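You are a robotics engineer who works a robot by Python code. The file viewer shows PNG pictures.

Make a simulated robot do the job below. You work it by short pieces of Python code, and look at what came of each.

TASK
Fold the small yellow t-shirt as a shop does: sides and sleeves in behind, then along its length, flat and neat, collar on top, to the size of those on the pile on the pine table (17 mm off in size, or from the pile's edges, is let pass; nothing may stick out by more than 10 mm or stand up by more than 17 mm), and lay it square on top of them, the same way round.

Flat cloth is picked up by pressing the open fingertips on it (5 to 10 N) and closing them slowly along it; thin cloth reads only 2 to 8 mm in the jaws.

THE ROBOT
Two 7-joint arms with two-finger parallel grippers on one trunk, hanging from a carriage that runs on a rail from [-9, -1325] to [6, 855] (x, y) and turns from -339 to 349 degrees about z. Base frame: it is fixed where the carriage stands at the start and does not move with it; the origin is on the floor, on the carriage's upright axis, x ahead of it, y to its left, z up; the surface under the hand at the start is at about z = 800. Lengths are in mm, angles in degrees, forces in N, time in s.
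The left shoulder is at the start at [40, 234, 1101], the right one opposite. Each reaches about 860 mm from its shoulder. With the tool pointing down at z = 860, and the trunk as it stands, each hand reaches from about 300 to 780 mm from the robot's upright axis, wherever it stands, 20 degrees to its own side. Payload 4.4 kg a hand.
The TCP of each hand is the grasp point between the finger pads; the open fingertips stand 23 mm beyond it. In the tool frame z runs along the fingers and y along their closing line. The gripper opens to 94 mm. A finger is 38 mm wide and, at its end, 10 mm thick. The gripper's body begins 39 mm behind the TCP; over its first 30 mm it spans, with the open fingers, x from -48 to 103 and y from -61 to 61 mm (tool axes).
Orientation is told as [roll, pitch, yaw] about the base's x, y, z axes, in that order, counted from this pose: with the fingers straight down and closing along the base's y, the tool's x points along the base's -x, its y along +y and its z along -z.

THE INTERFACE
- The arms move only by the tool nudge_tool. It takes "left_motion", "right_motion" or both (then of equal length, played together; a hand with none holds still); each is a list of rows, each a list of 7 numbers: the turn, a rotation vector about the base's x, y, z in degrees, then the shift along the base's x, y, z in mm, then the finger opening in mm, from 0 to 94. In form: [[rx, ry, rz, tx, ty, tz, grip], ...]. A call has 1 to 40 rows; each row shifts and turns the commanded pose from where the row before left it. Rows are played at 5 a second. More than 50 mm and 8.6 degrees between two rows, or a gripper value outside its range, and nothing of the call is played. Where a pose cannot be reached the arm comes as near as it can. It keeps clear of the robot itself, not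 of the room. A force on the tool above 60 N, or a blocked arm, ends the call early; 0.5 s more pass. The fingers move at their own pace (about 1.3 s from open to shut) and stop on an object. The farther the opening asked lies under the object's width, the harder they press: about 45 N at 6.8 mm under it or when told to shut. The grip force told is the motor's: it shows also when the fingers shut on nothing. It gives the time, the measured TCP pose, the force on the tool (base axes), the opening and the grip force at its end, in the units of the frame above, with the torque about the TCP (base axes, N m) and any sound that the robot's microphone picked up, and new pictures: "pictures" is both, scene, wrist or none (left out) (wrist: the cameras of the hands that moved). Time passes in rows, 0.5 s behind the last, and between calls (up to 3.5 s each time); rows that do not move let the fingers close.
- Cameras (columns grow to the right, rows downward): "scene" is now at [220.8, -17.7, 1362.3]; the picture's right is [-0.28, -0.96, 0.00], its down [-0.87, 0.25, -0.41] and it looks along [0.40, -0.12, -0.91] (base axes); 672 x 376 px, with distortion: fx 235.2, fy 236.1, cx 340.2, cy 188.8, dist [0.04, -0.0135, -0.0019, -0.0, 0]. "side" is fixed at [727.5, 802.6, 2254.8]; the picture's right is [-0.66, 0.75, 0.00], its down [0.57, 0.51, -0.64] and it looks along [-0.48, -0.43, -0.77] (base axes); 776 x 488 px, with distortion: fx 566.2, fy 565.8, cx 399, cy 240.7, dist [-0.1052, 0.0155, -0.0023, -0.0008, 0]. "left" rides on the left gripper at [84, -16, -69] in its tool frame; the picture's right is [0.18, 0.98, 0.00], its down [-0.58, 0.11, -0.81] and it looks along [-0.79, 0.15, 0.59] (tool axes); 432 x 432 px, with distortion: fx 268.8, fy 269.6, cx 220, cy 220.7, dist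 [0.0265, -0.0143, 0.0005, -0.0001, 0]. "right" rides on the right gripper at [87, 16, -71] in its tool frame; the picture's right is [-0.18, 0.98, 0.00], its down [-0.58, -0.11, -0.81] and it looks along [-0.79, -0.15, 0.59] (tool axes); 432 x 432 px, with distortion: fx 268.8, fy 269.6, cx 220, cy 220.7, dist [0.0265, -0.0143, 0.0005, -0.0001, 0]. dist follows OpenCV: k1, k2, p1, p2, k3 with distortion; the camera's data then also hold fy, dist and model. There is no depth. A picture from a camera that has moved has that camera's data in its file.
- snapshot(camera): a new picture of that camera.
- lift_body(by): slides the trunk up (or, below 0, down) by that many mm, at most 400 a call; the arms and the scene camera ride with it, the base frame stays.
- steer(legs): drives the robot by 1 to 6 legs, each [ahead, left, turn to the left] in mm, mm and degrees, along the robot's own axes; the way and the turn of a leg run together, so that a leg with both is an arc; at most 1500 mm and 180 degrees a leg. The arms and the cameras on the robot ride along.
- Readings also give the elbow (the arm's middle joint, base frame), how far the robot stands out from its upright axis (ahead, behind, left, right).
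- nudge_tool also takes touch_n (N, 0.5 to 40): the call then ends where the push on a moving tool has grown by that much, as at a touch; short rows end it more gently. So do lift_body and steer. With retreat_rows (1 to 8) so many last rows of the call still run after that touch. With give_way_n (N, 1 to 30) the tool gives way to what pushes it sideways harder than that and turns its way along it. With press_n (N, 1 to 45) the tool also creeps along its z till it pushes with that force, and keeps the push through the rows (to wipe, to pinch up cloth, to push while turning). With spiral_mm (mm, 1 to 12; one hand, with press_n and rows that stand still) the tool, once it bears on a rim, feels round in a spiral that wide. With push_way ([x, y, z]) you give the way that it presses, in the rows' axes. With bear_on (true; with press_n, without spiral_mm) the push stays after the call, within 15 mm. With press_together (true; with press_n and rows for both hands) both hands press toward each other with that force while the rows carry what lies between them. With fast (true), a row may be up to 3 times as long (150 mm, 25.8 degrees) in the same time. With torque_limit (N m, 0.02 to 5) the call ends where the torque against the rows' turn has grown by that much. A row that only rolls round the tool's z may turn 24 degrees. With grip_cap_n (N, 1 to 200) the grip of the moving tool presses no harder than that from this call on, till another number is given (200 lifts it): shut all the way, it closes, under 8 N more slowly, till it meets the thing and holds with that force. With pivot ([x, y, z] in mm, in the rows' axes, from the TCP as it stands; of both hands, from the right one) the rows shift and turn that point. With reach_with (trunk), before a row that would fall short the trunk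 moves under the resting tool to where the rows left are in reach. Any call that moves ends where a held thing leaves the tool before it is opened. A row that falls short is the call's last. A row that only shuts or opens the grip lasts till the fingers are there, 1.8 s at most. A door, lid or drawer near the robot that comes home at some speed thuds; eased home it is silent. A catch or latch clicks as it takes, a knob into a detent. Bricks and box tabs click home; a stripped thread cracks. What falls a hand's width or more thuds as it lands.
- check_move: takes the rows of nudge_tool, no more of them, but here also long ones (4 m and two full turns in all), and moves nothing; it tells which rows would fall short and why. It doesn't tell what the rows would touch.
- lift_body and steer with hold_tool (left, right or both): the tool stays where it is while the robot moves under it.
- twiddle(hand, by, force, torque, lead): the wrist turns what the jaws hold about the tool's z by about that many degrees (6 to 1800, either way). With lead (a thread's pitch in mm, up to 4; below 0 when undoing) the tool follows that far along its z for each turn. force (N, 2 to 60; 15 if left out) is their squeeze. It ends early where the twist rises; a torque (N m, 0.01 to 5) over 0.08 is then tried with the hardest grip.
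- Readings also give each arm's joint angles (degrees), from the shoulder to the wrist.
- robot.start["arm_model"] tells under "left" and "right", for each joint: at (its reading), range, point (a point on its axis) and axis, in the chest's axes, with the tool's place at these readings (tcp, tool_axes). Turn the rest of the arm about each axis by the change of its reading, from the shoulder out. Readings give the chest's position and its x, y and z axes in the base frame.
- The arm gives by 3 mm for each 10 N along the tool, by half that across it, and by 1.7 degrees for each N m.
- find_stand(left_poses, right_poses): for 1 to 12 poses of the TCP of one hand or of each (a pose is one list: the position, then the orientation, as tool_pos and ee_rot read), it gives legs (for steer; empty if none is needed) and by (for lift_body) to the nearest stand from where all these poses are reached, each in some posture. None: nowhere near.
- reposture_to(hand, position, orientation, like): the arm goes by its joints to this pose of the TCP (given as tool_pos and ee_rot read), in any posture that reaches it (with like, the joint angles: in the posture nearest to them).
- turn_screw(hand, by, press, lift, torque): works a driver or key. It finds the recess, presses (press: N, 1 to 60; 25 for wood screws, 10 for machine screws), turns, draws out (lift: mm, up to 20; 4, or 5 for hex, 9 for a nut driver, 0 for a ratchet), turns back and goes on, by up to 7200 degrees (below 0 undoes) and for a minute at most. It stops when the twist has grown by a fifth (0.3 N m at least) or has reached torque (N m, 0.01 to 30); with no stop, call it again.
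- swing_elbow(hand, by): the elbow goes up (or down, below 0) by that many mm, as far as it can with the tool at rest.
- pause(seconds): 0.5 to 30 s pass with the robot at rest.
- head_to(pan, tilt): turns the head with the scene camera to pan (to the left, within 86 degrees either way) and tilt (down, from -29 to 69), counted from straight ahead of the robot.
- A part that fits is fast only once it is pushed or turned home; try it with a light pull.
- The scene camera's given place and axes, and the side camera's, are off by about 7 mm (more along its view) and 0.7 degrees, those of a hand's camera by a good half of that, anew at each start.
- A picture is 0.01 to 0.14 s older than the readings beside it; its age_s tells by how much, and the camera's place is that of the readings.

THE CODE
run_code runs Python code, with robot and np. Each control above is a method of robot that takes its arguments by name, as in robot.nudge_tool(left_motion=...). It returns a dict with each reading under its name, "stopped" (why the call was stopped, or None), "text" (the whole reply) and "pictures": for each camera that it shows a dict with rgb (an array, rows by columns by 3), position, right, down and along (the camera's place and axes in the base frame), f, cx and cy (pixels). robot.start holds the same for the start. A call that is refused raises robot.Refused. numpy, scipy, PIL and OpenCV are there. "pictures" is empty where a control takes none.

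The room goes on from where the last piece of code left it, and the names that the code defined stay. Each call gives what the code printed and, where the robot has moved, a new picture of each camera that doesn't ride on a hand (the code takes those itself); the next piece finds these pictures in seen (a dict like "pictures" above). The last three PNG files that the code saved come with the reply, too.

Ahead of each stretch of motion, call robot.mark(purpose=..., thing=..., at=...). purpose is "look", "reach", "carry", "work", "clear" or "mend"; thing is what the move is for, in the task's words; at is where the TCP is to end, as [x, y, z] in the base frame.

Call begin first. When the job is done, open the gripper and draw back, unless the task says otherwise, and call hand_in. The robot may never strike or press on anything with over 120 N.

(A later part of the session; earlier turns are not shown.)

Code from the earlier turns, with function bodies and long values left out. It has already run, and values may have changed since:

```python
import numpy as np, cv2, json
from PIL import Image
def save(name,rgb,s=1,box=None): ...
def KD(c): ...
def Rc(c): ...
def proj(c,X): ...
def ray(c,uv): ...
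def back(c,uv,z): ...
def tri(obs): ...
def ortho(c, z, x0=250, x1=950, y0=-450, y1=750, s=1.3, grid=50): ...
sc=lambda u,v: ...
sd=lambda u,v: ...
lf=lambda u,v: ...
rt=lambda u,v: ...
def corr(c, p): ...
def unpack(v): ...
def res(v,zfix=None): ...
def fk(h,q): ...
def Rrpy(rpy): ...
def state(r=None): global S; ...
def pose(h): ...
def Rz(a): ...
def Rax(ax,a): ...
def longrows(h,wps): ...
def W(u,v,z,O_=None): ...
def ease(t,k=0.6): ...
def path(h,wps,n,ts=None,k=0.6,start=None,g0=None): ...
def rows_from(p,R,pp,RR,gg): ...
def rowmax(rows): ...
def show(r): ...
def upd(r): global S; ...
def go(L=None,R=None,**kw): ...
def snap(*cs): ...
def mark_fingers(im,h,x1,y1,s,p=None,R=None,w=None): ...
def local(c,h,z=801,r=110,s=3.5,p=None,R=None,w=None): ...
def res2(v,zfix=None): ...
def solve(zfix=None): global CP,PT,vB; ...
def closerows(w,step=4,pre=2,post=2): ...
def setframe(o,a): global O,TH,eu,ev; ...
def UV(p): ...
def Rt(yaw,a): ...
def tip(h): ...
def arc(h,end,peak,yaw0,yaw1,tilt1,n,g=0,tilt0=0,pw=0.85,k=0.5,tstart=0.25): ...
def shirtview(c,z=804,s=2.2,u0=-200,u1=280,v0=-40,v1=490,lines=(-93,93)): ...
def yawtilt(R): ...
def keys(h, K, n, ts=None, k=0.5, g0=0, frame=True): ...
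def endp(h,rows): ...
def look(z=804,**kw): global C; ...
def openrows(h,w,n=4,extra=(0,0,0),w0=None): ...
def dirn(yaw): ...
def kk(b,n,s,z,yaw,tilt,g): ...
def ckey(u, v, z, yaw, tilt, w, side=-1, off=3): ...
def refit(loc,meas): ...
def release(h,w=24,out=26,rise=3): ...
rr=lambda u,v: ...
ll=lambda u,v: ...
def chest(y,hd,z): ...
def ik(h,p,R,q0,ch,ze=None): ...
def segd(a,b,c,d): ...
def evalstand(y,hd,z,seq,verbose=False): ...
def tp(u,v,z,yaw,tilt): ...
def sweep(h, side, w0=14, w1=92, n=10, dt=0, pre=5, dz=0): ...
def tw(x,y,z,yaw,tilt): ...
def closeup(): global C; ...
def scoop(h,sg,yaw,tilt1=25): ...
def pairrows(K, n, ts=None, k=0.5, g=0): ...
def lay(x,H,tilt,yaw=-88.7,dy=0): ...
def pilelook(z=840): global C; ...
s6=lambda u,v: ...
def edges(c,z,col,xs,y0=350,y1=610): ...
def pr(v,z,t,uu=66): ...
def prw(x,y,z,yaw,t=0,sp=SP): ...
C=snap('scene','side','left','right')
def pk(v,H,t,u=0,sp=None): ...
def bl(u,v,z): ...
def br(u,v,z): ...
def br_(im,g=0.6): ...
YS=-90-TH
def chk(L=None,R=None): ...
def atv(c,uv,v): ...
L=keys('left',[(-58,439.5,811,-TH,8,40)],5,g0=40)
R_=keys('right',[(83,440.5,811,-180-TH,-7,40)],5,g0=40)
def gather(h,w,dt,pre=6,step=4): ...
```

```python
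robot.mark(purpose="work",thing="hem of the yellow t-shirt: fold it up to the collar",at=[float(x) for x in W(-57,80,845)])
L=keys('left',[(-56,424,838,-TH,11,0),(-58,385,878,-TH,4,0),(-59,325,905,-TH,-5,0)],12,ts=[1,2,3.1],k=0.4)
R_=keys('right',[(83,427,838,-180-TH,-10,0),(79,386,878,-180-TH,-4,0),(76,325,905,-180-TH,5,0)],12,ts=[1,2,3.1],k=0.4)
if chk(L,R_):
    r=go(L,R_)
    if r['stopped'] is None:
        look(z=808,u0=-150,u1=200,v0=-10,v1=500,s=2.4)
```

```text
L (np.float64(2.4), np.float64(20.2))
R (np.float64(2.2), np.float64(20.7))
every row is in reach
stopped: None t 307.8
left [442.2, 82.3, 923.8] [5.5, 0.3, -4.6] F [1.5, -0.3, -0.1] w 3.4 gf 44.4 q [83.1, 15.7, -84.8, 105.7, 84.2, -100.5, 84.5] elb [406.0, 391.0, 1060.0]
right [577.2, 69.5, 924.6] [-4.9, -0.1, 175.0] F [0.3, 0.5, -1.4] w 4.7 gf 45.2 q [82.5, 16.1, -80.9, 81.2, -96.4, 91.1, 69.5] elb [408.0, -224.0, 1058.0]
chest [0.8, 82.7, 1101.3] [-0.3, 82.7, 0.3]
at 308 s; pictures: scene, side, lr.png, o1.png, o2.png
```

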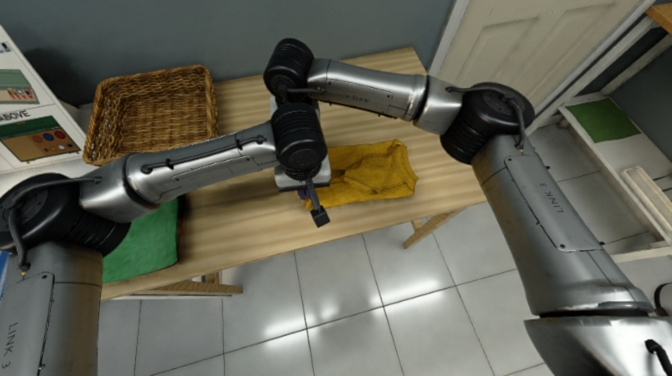

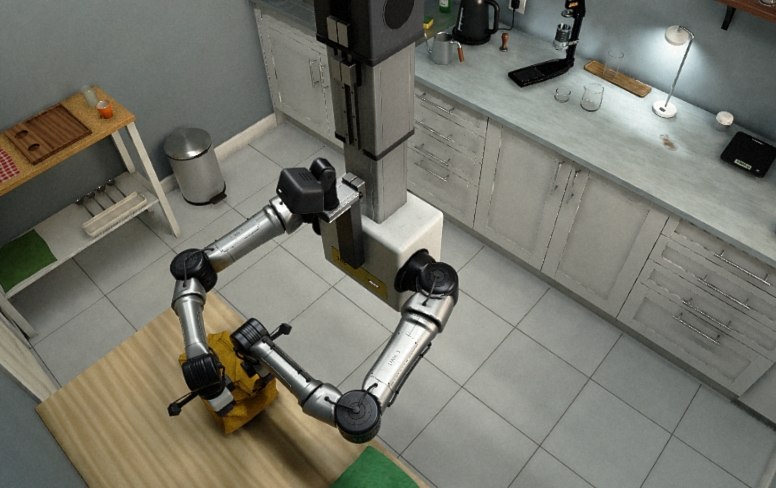

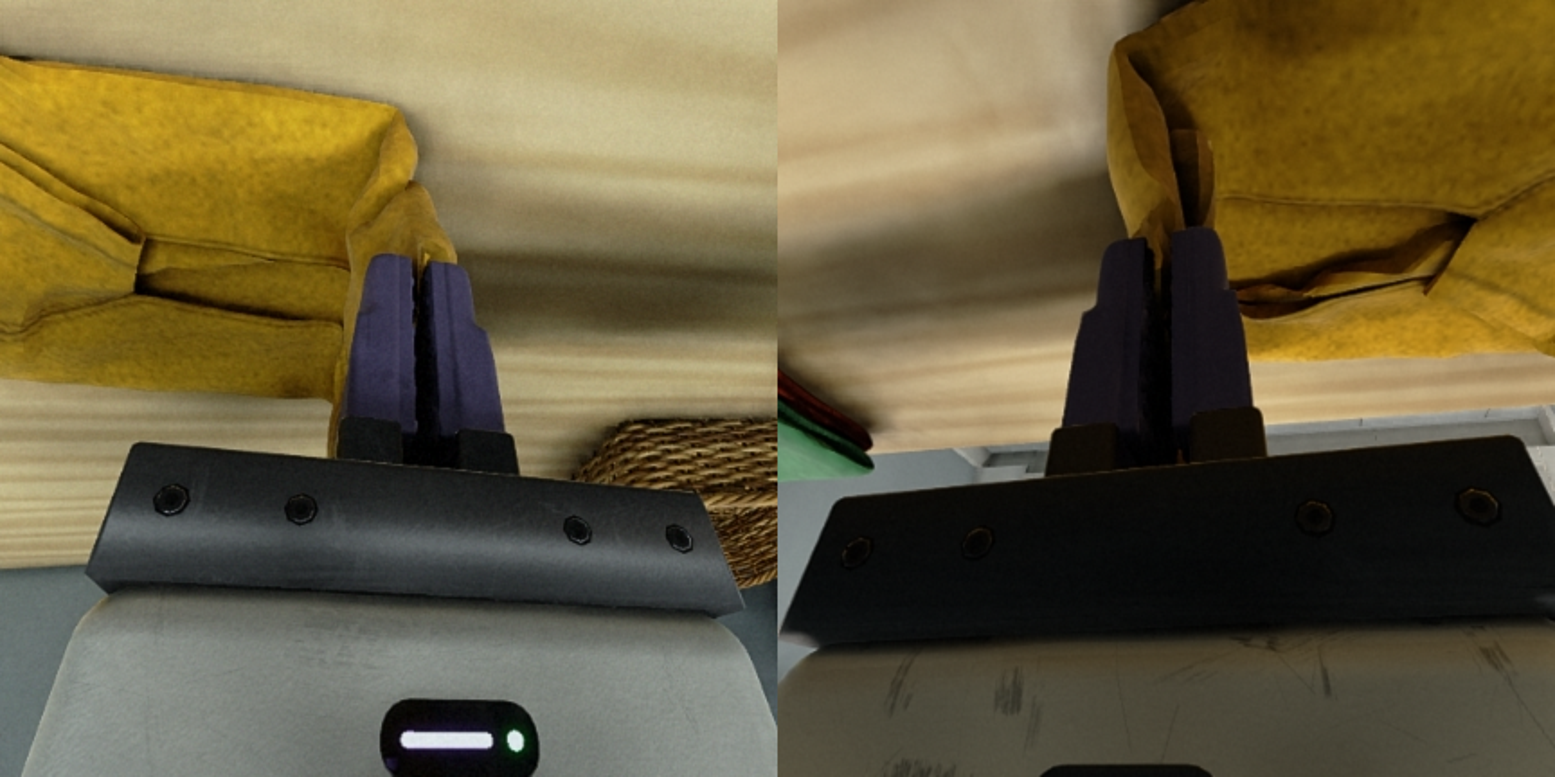

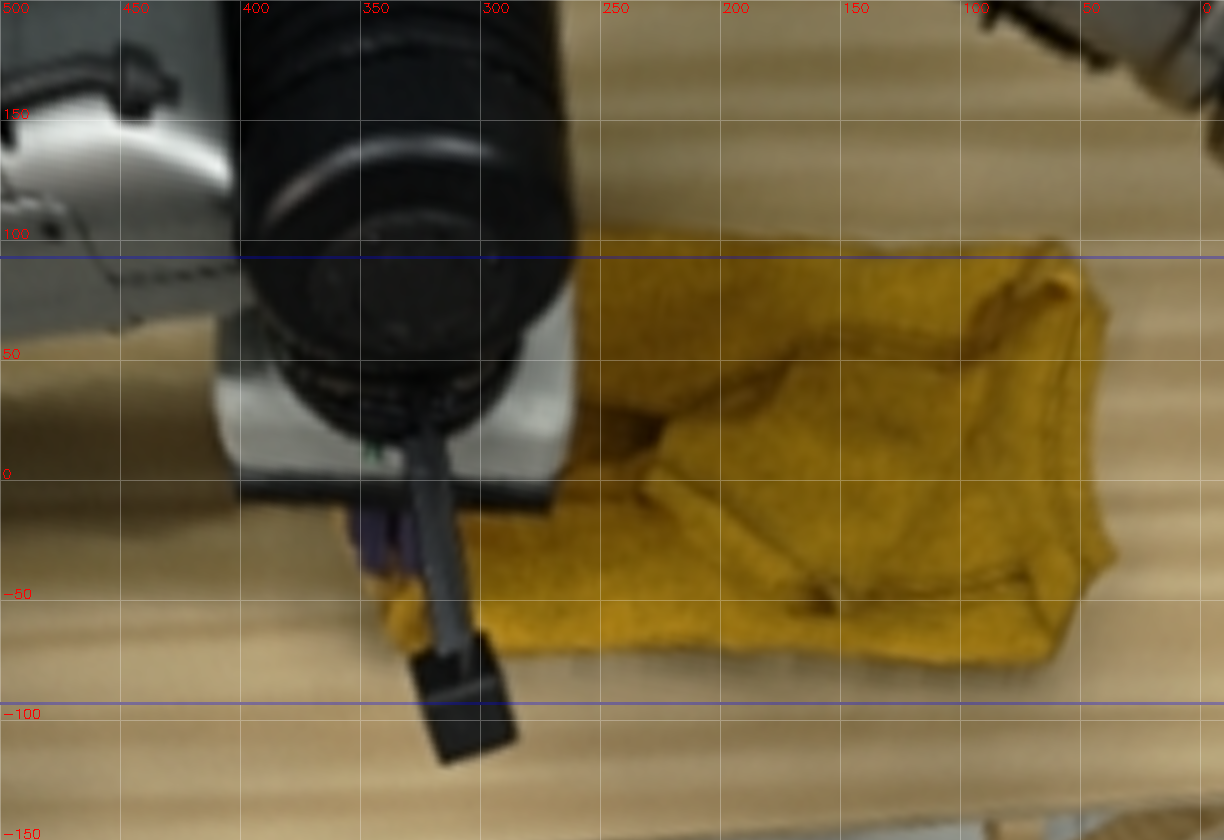

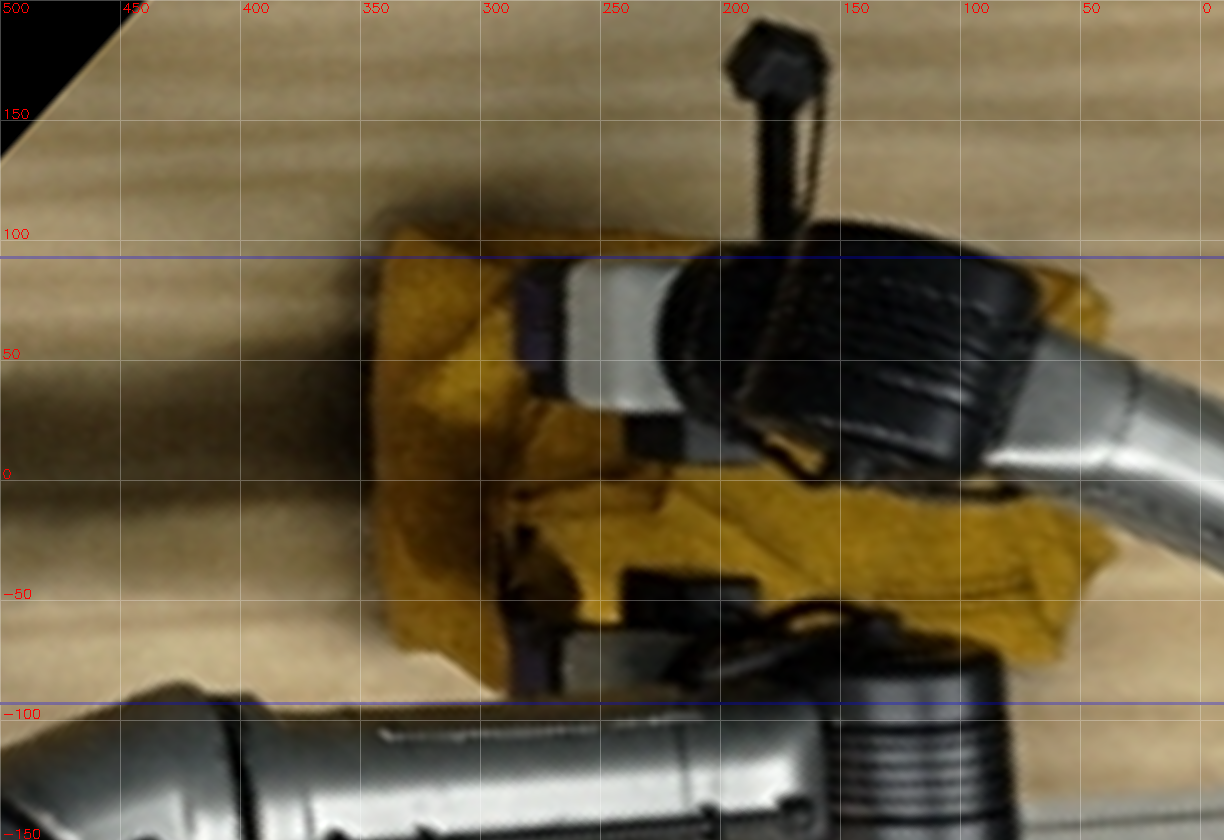

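```python
r=robot.steer(legs=[[0,-112,0]]); upd(r); show(r)
print(UV(tip('left')),UV(tip('right')))
L=keys('left',[(-54,160,880,-TH,-16,0),(-57,108,842,-TH,-28,0)],10,ts=[1,2],k=0.4)
R_=keys('right',[(80,160,880,-180-TH,16,0),(77,108,842,-180-TH,28,0)],10,ts=[1,2],k=0.4)
if chk(L,R_):
    r=go(L,R_)
    look(z=812,u0=-150,u1=200,v0=-30,v1=350,s=2.8)
```

```text
stopped: None t 309.7
left [441.0, -31.0, 923.4] [5.4, 0.3, -4.8] F [1.5, 1.7, 2.5] w 3.4 gf 44.5 q [83.0, 15.8, -84.8, 105.8, 84.2, -100.4, 84.4] elb [406.0, 278.0, 1059.0]
right [575.6, -44.8, 924.3] [-4.9, 0.0, 174.8] F [1.4, -0.5, -0.9] w 4.7 gf 45.6 q [82.5, 16.2, -81.0, 81.3, -96.5, 91.1, 69.6] elb [406.0, -338.0, 1058.0]
chest [-0.4, -29.5, 1101.3] [-1.0, -30.8, 0.0]
[-52.64939615 212.38642965] [ 82.77546463 210.17062354]
L (np.float64(2.8), np.float64(15.7))
R (np.float64(2.8), np.float64(15.7))
every row is in reach
stopped: None t 312.3
left [426.7, -143.5, 862.7] [27.7, -0.2, -4.9] F [1.8, 1.2, 0.1] w 3.4 gf 44.9 q [89.1, -12.1, -104.9, 80.1, 90.0, -103.1, 87.2] elb [399.0, 98.0, 1087.0]
right [560.5, -155.7, 862.7] [-27.9, -0.1, 174.9] F [1.5, 1.7, -0.8] w 4.3 gf 44.7 q [67.4, 38.2, -72.2, 94.2, -91.9, 71.0, 55.7] elb [333.0, -472.0, 990.0]
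chest [-0.1, -29.8, 1101.4] [-1.0, -31.0, 0.0]
at 312 s; pictures: scene, side, lr.png, o1.png, o2.png
```

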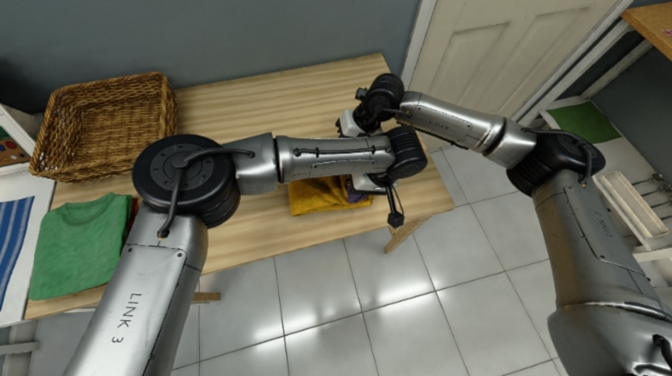

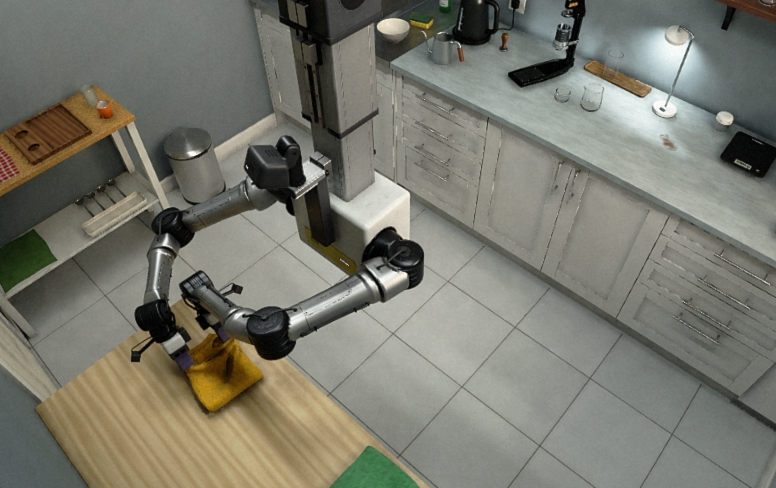

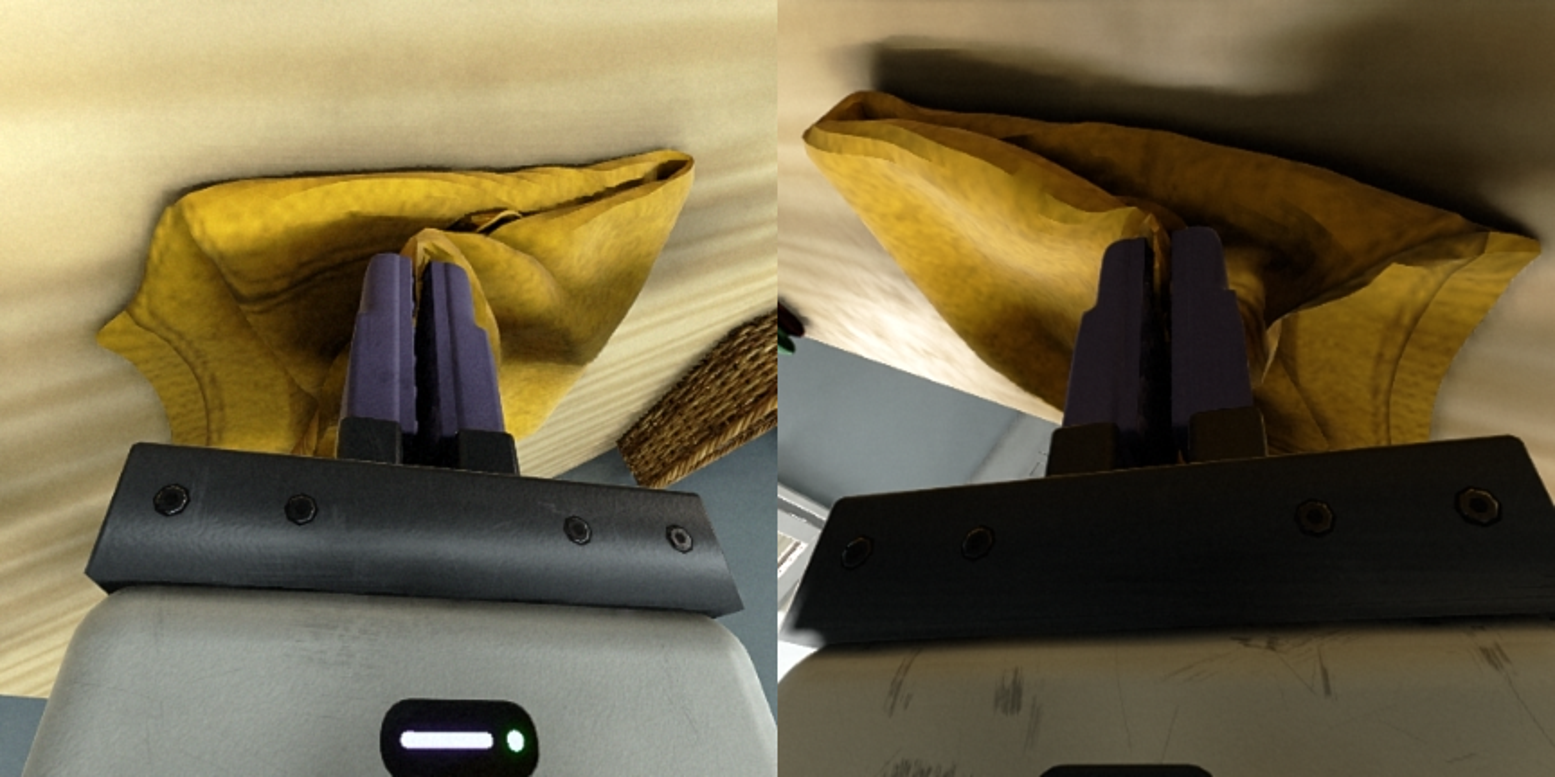

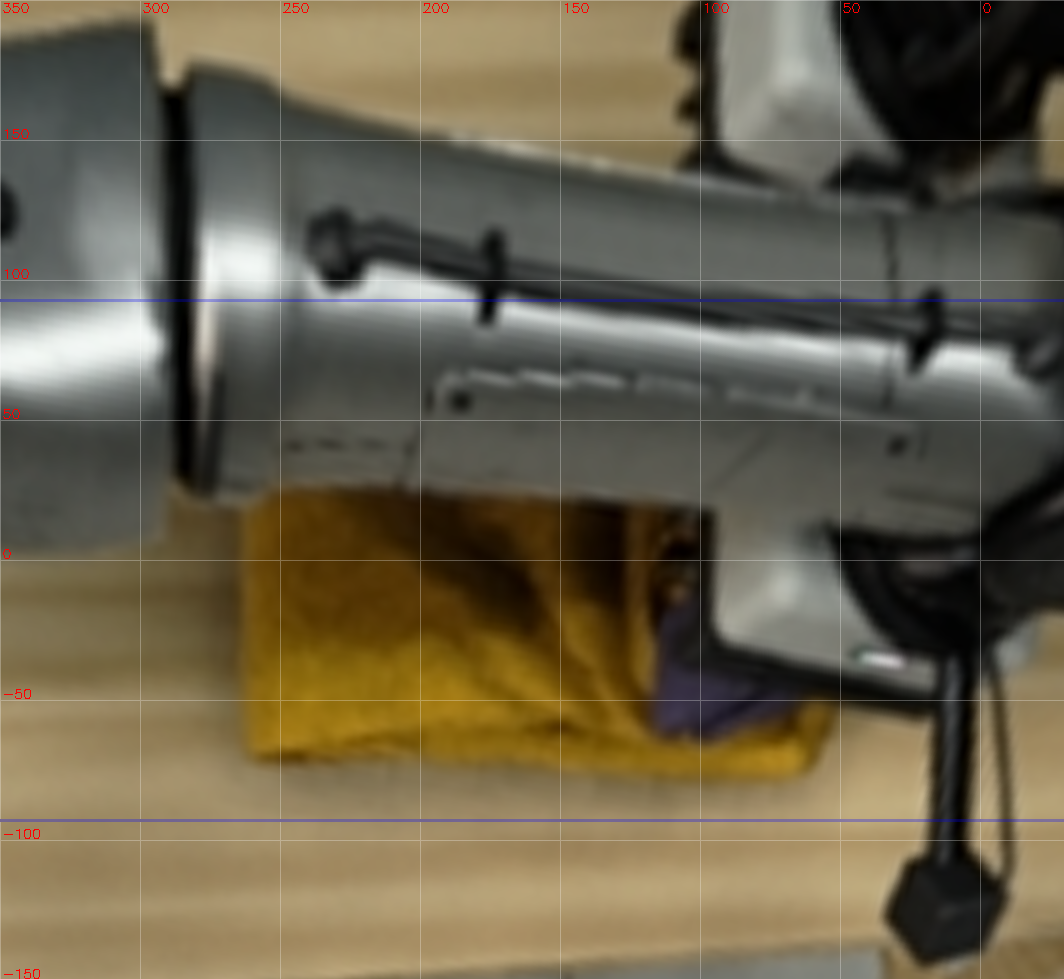

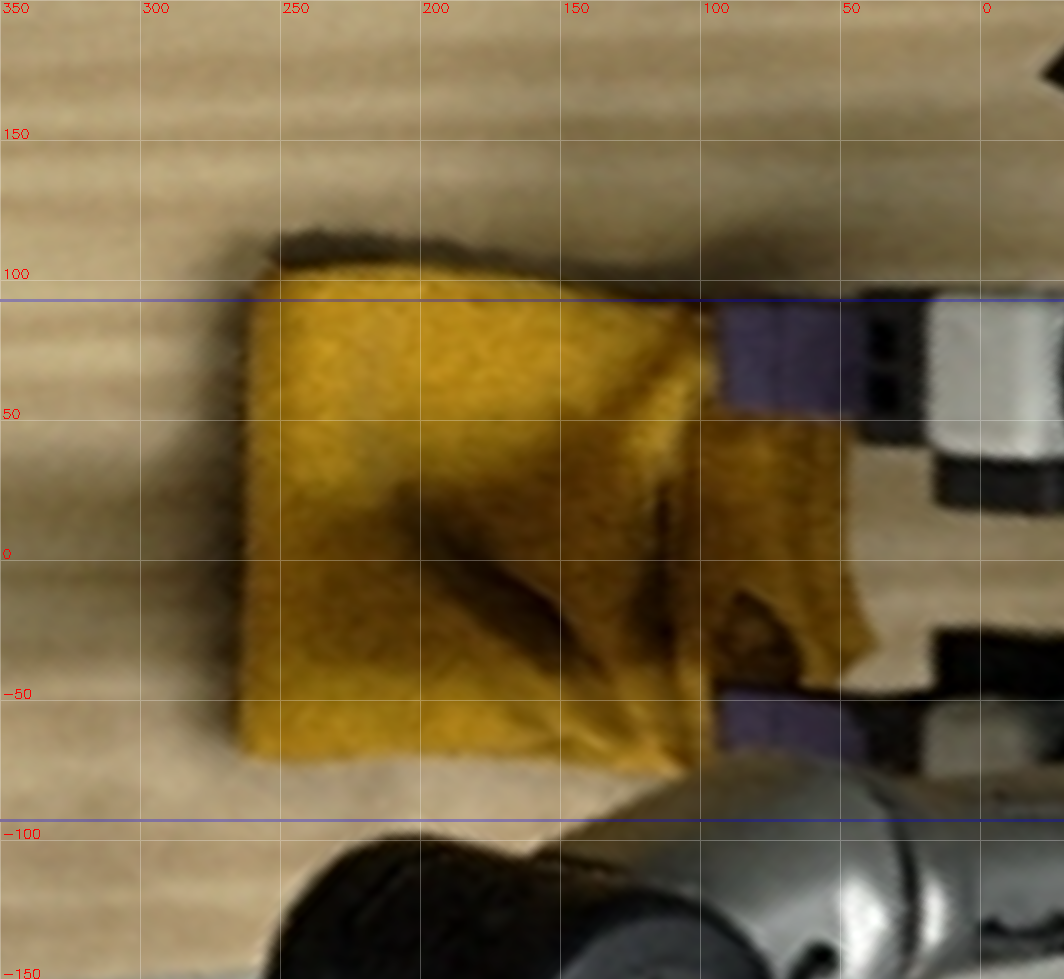

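```python
L=keys('left',[(-60,88,822,-TH,-35,0)],6); R_=keys('right',[(78,88,823,-180-TH,35,0)],6)
if chk(L,R_):
    r=go(L,R_)
    look(z=812,u0=-150,u1=200,v0=-30,v1=350,s=2.8)
```

```text
L (np.float64(1.5), np.float64(6.5))
R (np.float64(1.5), np.float64(6.3))
every row is in reach
stopped: None t 314.0
left [422.5, -165.1, 841.2] [35.1, 0.1, -5.2] F [-0.3, 2.0, 2.9] w 3.4 gf 45.8 q [86.6, -19.5, -108.8, 70.3, 89.8, -107.4, 84.5] elb [382.0, 52.0, 1071.0]
right [559.2, -177.0, 841.8] [-34.9, 0.2, 175.0] F [1.6, 1.6, -1.0] w 4.3 gf 44.8 q [62.1, 41.8, -69.3, 93.7, -88.1, 65.0, 48.2] elb [310.0, -491.0, 971.0]
chest [0.0, -29.7, 1101.4] [-1.0, -31.0, 0.0]
at 314 s; pictures: scene, side, lr.png, o1.png, o2.png
```

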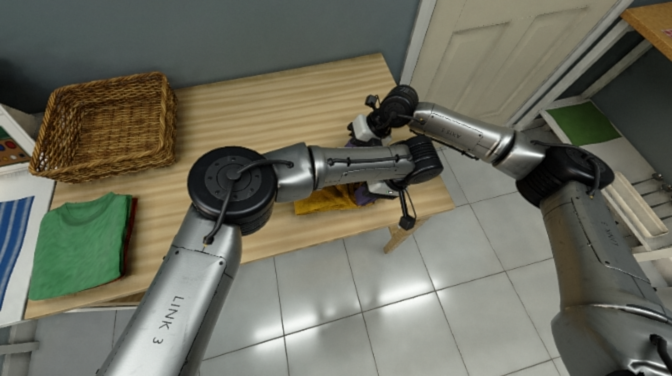

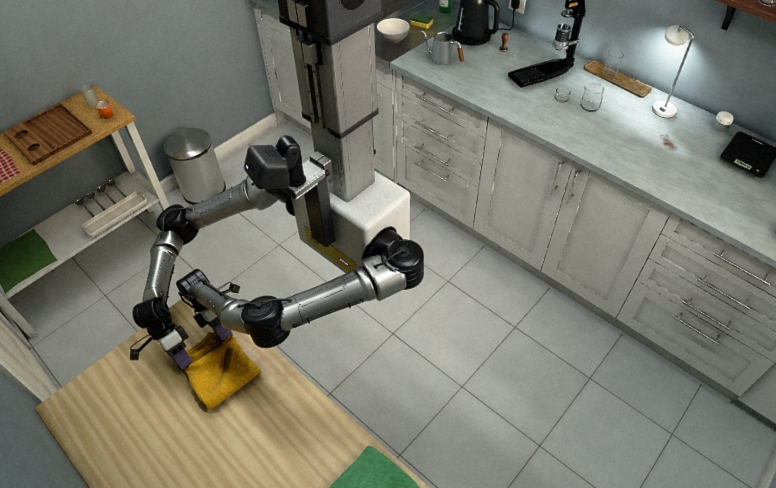

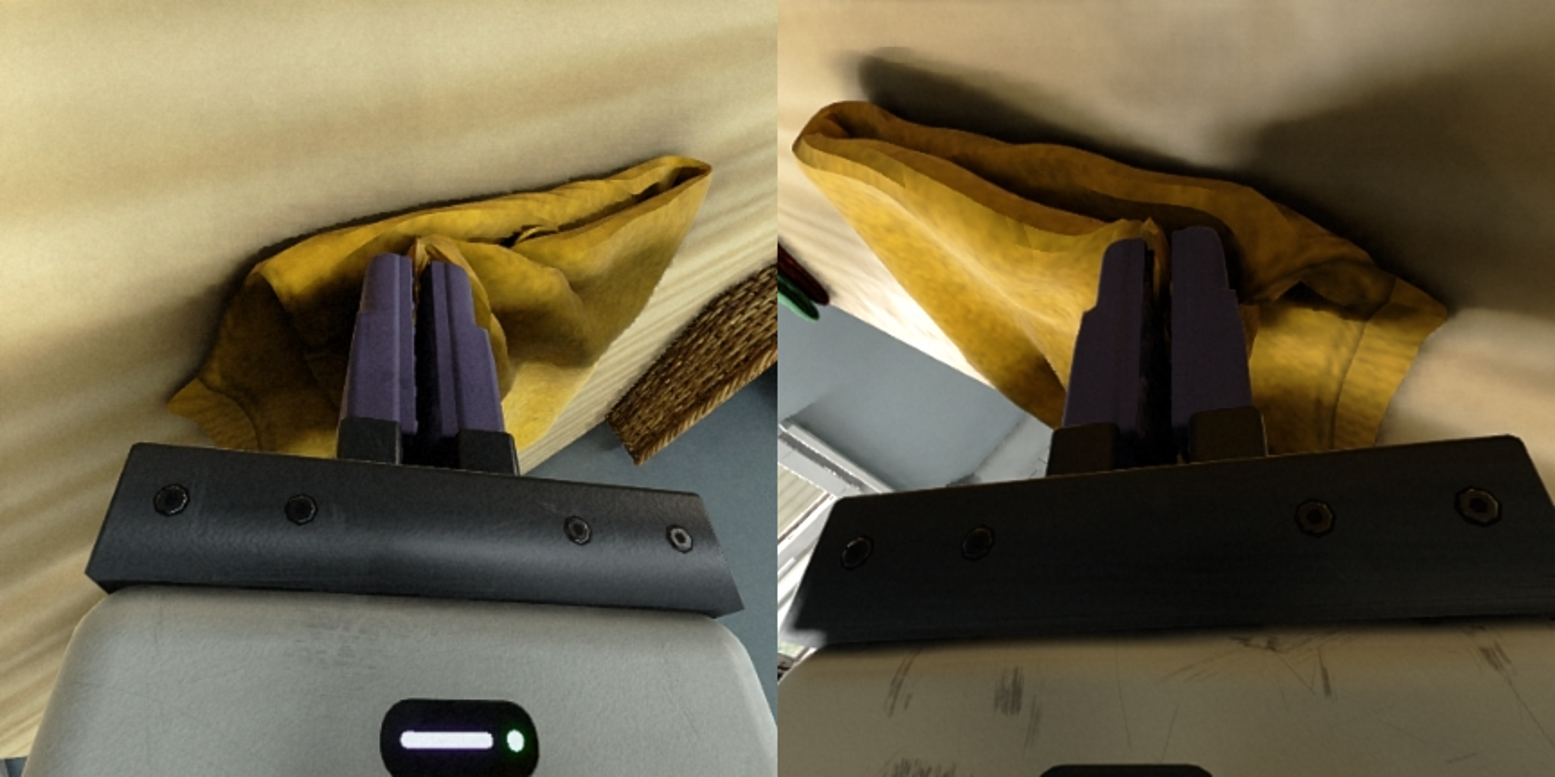

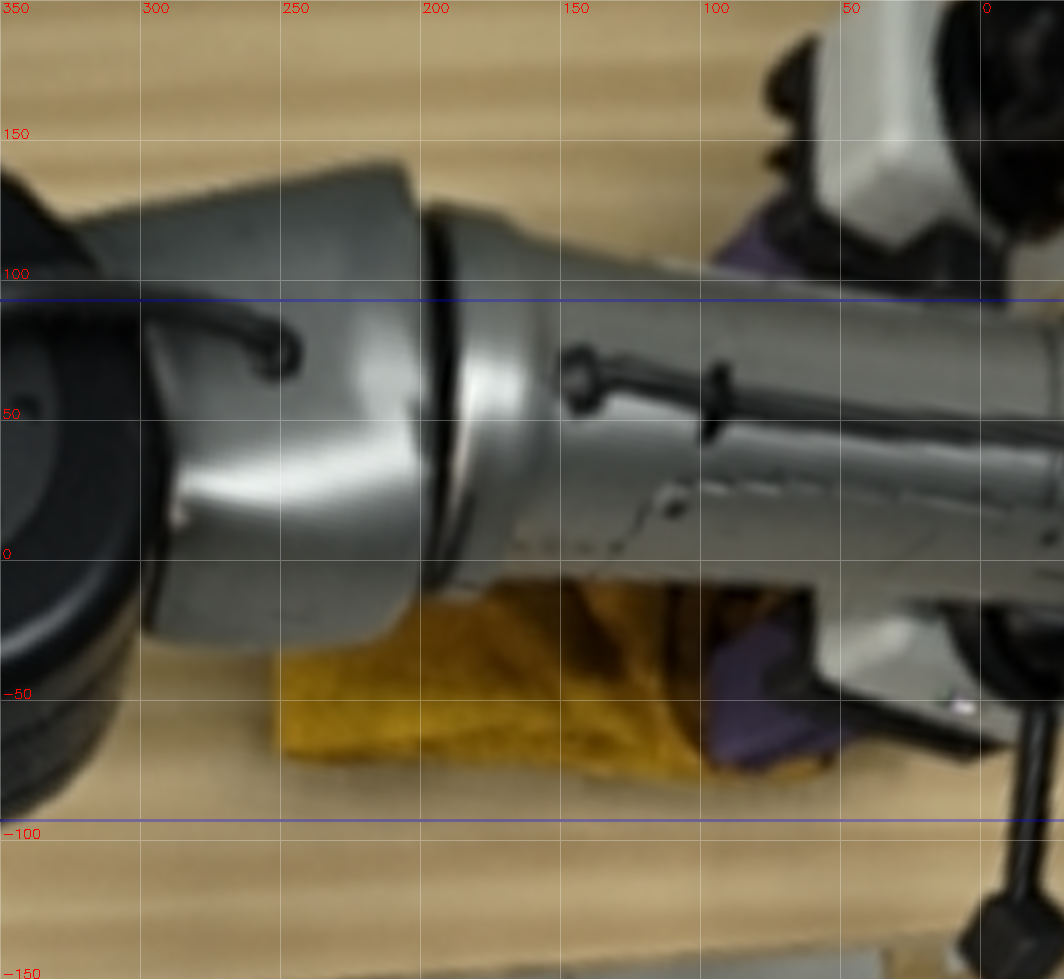

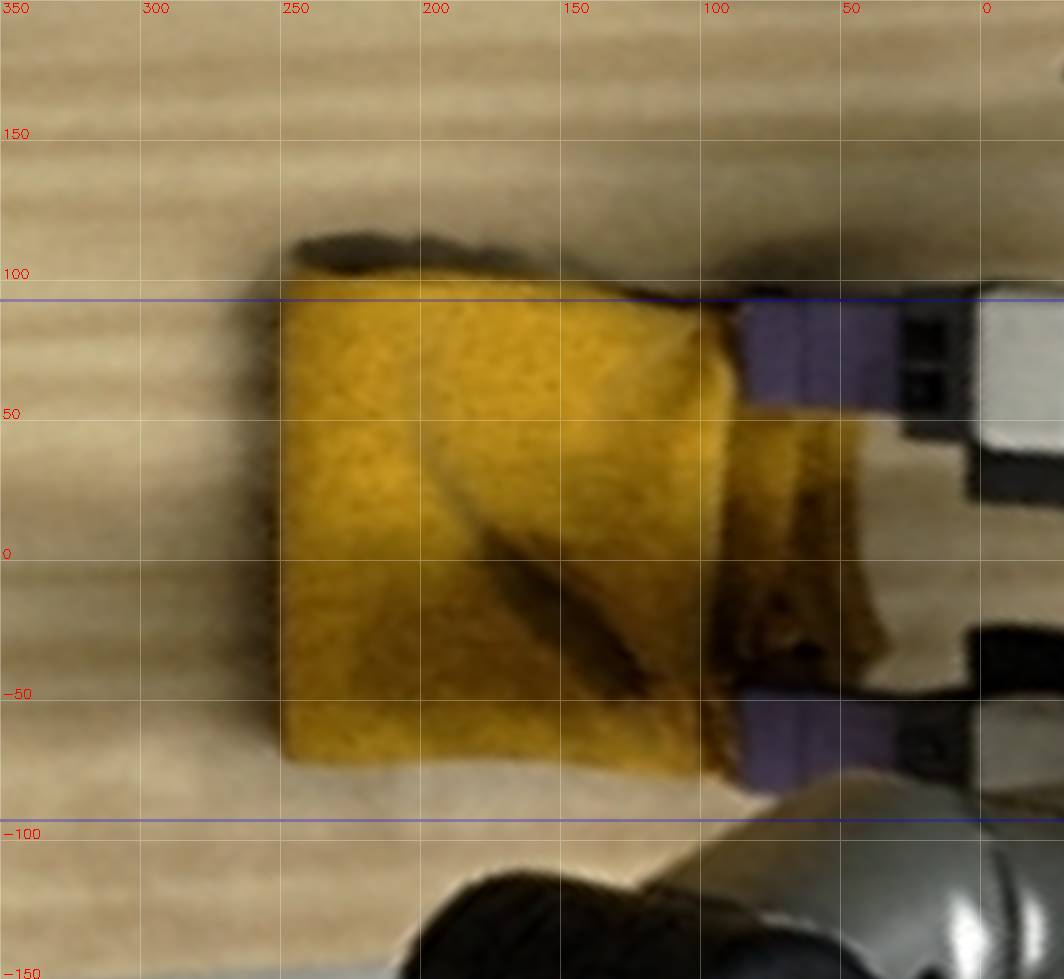

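```python
robot.mark(purpose="clear",thing="hem of the yellow t-shirt",at=[float(x) for x in W(-59,95,880)])
L=keys('left',[(-60,92,826,-TH,-33,14),(-60,93,829,-TH,-31,24),(-60,82,848,-TH,-24,24),(-59,95,862,-TH,0,20)],15,ts=[0.8,1.5,2.6,4.2],k=0.3)
R_=keys('right',[(78,92,827,-180-TH,33,14),(78,93,830,-180-TH,31,24),(78,82,849,-180-TH,24,24),(77,95,862,-180-TH,0,20)],15,ts=[0.8,1.5,2.6,4.2],k=0.3)
if chk(L,R_):
    r=go(L,R_)
    look(z=814,u0=-150,u1=200,v0=-30,v1=350,s=2.8)
    ims=[shirtview(C[c],815,s=3.6,u0=-110,u1=130,v0=0,v1=170) for c in('left','right','side')]
    Image.fromarray(br_(np.hstack(ims),0.75)).save('o1.png')
```

```text
L (np.float64(4.4), np.float64(8.3))
R (np.float64(4.4), np.float64(8.3))
every row is in reach
stopped: None t 317.9
left [424.5, -145.1, 884.2] [0.3, 0.4, -4.9] F [0.7, -0.6, -0.4] w 19.8 gf 0.1 q [86.1, 0.8, -94.8, 93.9, 86.2, -85.7, 88.4] elb [413.0, 179.0, 1074.0]
right [559.7, -156.7, 884.9] [-0.2, -0.3, 175.0] F [0.1, -1.3, 1.0] w 19.2 gf 0.0 q [78.2, 30.3, -81.7, 91.6, -99.7, 92.5, 65.6] elb [373.0, -426.0, 1038.0]
chest [-0.2, -29.7, 1102.3] [-1.0, -31.0, 0.0]
at 318 s; pictures: scene, side, lr.png, o2.png, o1.png
```

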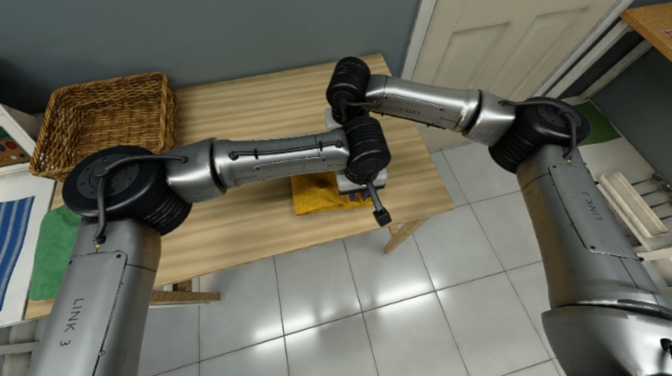

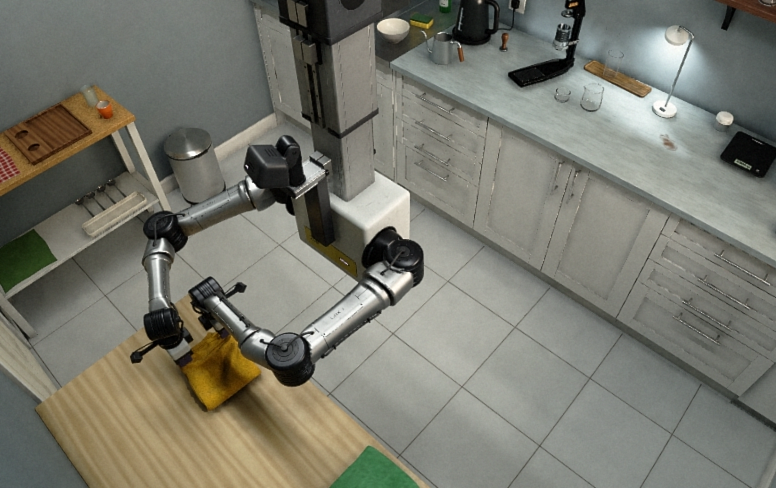

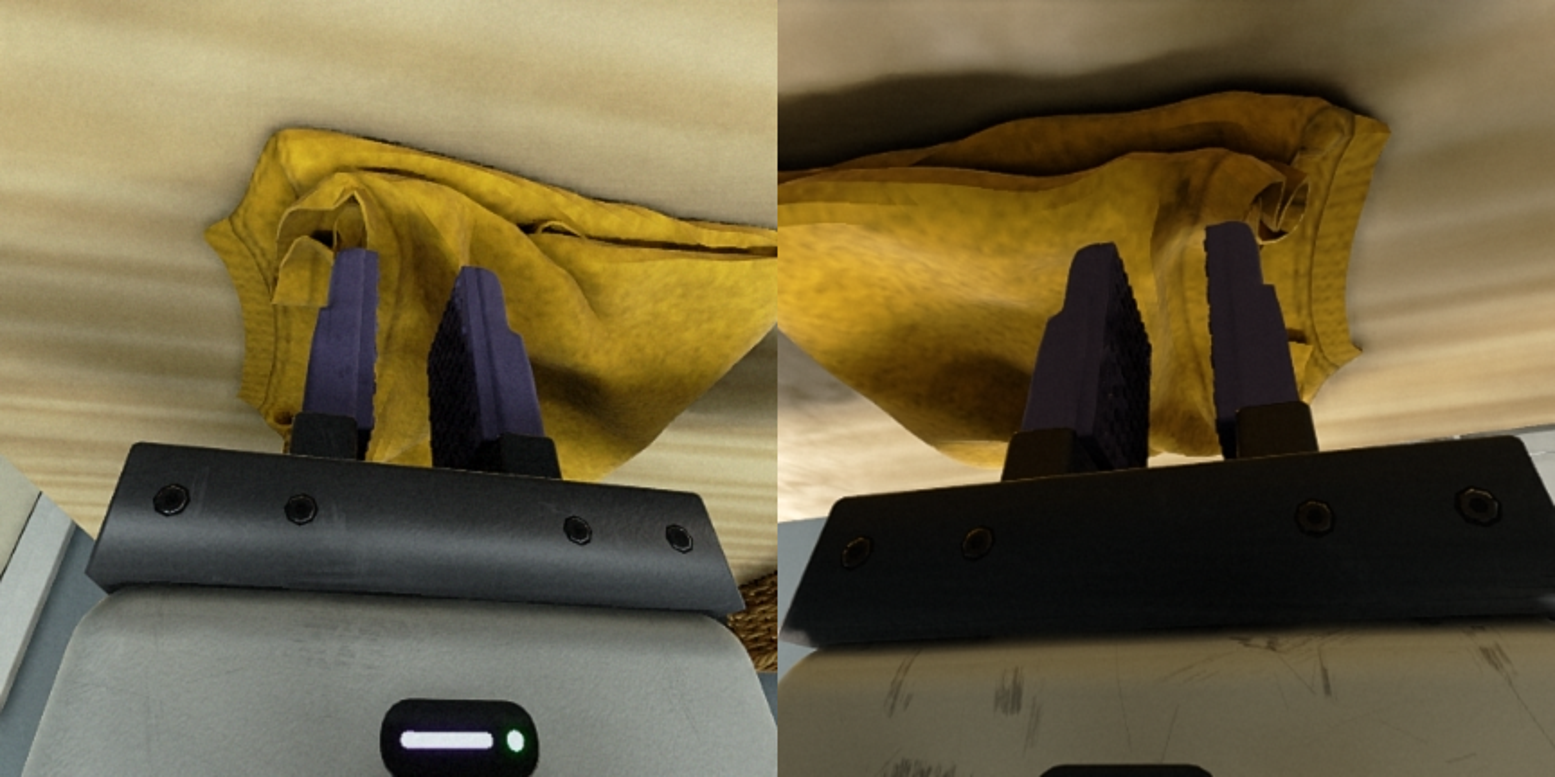

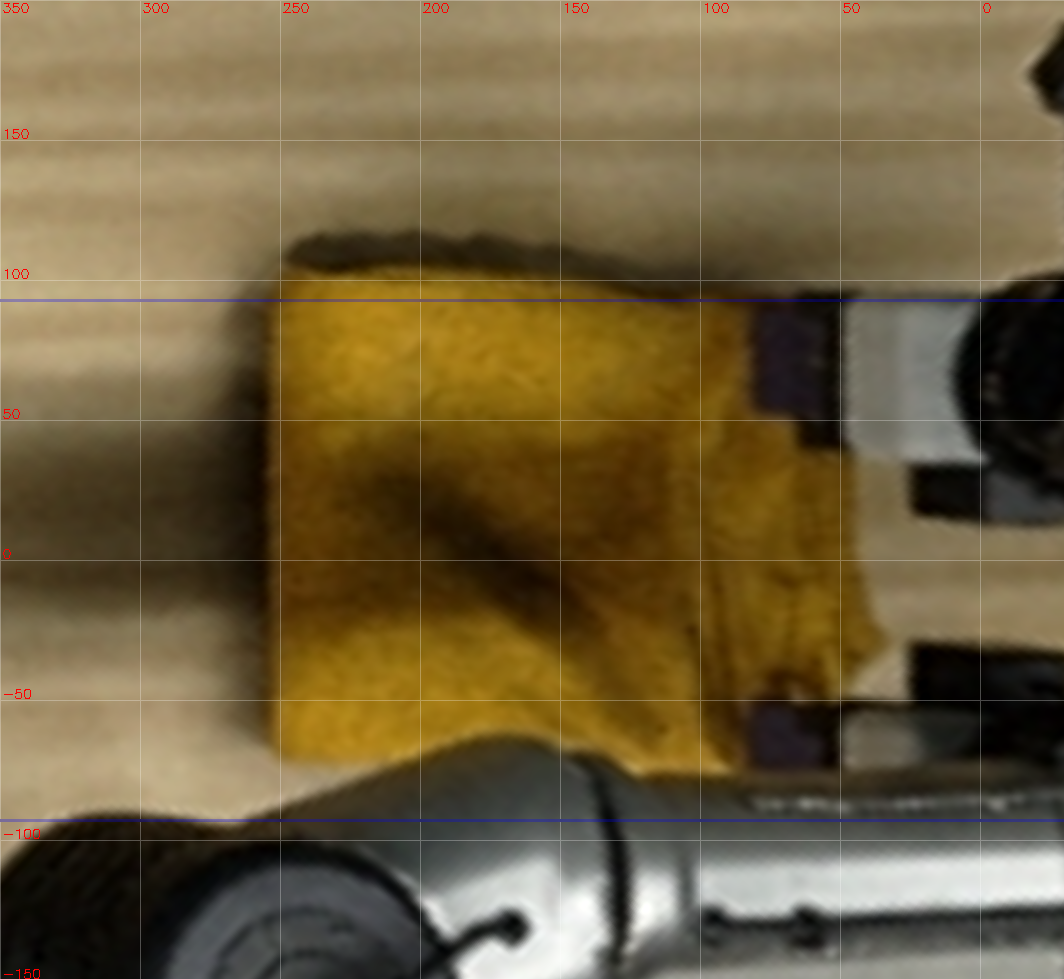

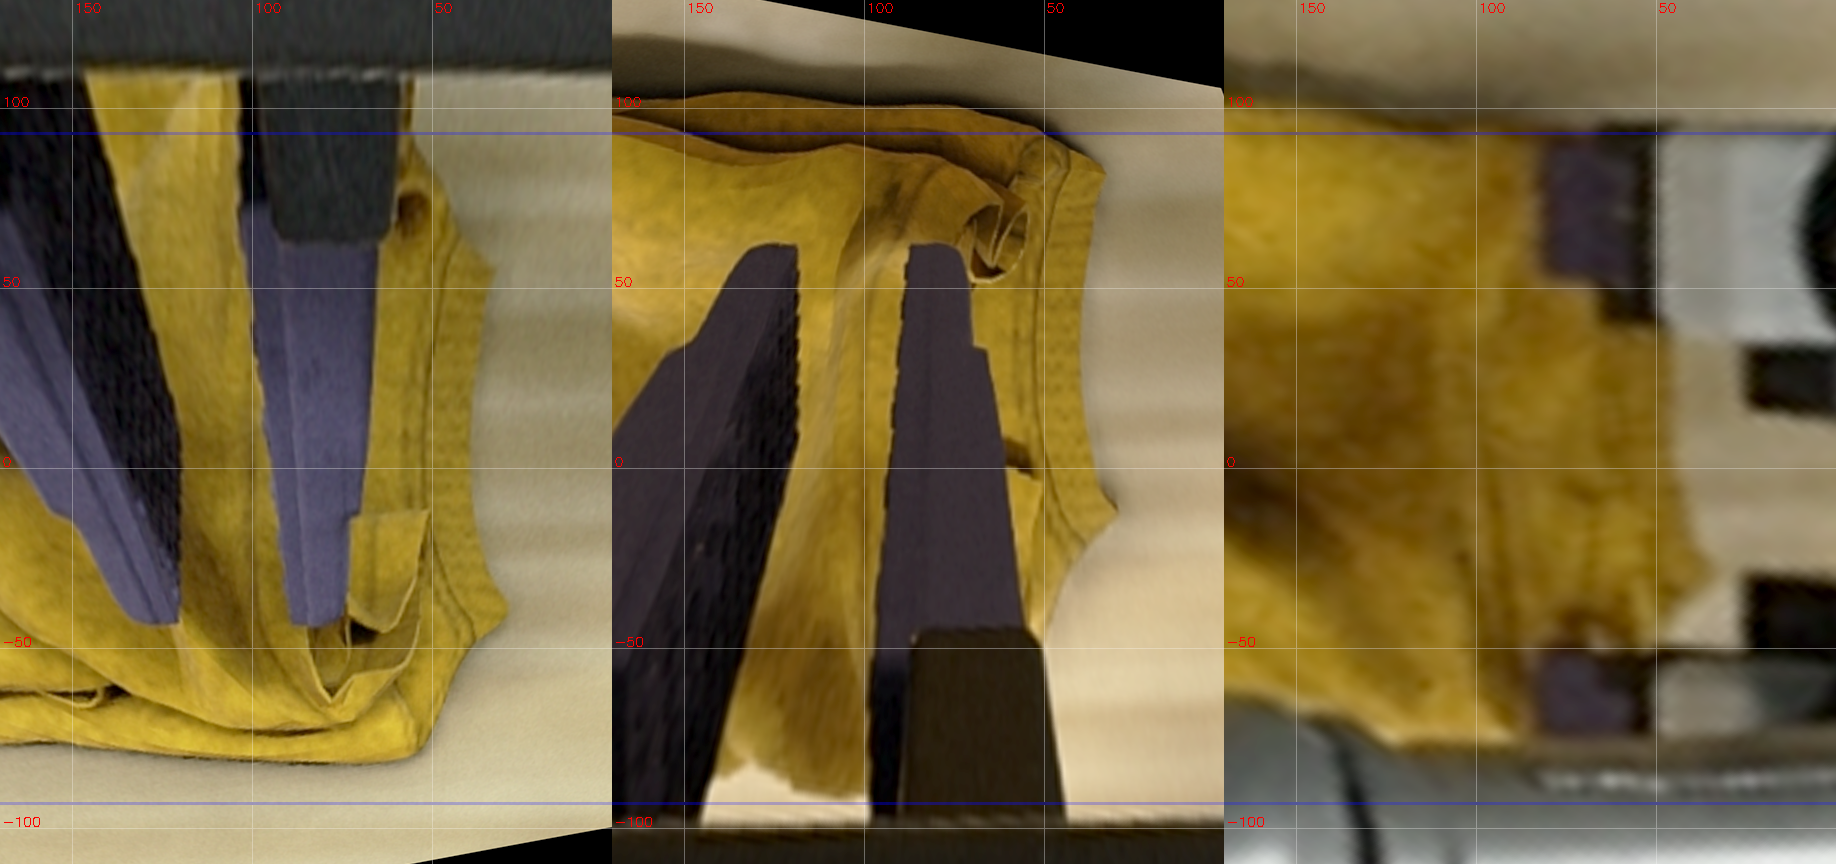

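```python
robot.mark(purpose="work",thing="hem of the yellow t-shirt: smooth it flat",at=[float(x) for x in W(-58,92,835)])
kl=ckey(-58,141,819,-TH,4,14,side=1); kr=ckey(77,141,819,-180-TH,-4,14,side=-1)
L=keys('left',[(kl[0],kl[1]-5,850,-TH,3,14),kl],8,ts=[1.2,2.2],g0=20); R_=keys('right',[(kr[0],kr[1]-5,850,-180-TH,-3,14),kr],8,ts=[1.2,2.2],g0=20)
if chk(L,R_):
    r=go(L,R_)
    r=go(sweep('left',1),sweep('right',-1),press_n=4)
    look(z=814,u0=-150,u1=200,v0=-30,v1=350,s=2.8)
    print(UV(tip('left')),tip('left')[2],UV(tip('right')),tip('right')[2])
```

```text
L (np.float64(0.9), np.float64(9.5))
R (np.float64(0.9), np.float64(9.5))
every row is in reach
stopped: None t 319.8
left [428.7, -107.7, 842.8] [-4.0, 0.0, -4.9] F [0.8, 0.2, 2.9] w 13.9 gf 0.0 q [82.4, 8.0, -97.2, 99.3, 81.4, -79.2, 87.2] elb [411.0, 227.0, 1048.0]
right [563.7, -120.2, 842.1] [3.7, 0.2, 175.0] F [0.1, -0.1, 1.9] w 14.6 gf 0.2 q [76.3, 23.5, -85.2, 86.3, -104.0, 91.8, 67.5] elb [387.0, -384.0, 1019.0]
chest [-0.2, -29.8, 1101.0] [-1.0, -31.0, 0.0]
stopped: None t 323.9
left [426.2, -146.7, 841.8] [-4.1, -0.1, -4.9] F [0.8, -0.3, 2.9] w 92.1 gf 0.8 q [81.7, 2.2, -96.5, 93.9, 81.3, -79.7, 87.6] elb [410.0, 189.0, 1043.0]
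right [560.6, -159.5, 838.1] [3.8, 0.2, 175.0] F [1.1, 0.6, 3.0] w 92.1 gf 0.5 q [75.7, 28.8, -85.2, 89.4, -104.2, 91.1, 65.5] elb [374.0, -417.0, 1019.0]
chest [-0.1, -29.6, 1101.0] [-1.0, -31.0, 0.0]
[-57.13880093  92.02836974] 818.8588969339307 [77.90255863 91.11087856] 815.150706045087
at 324 s; pictures: scene, side, lr.png, o1.png, o2.png
```

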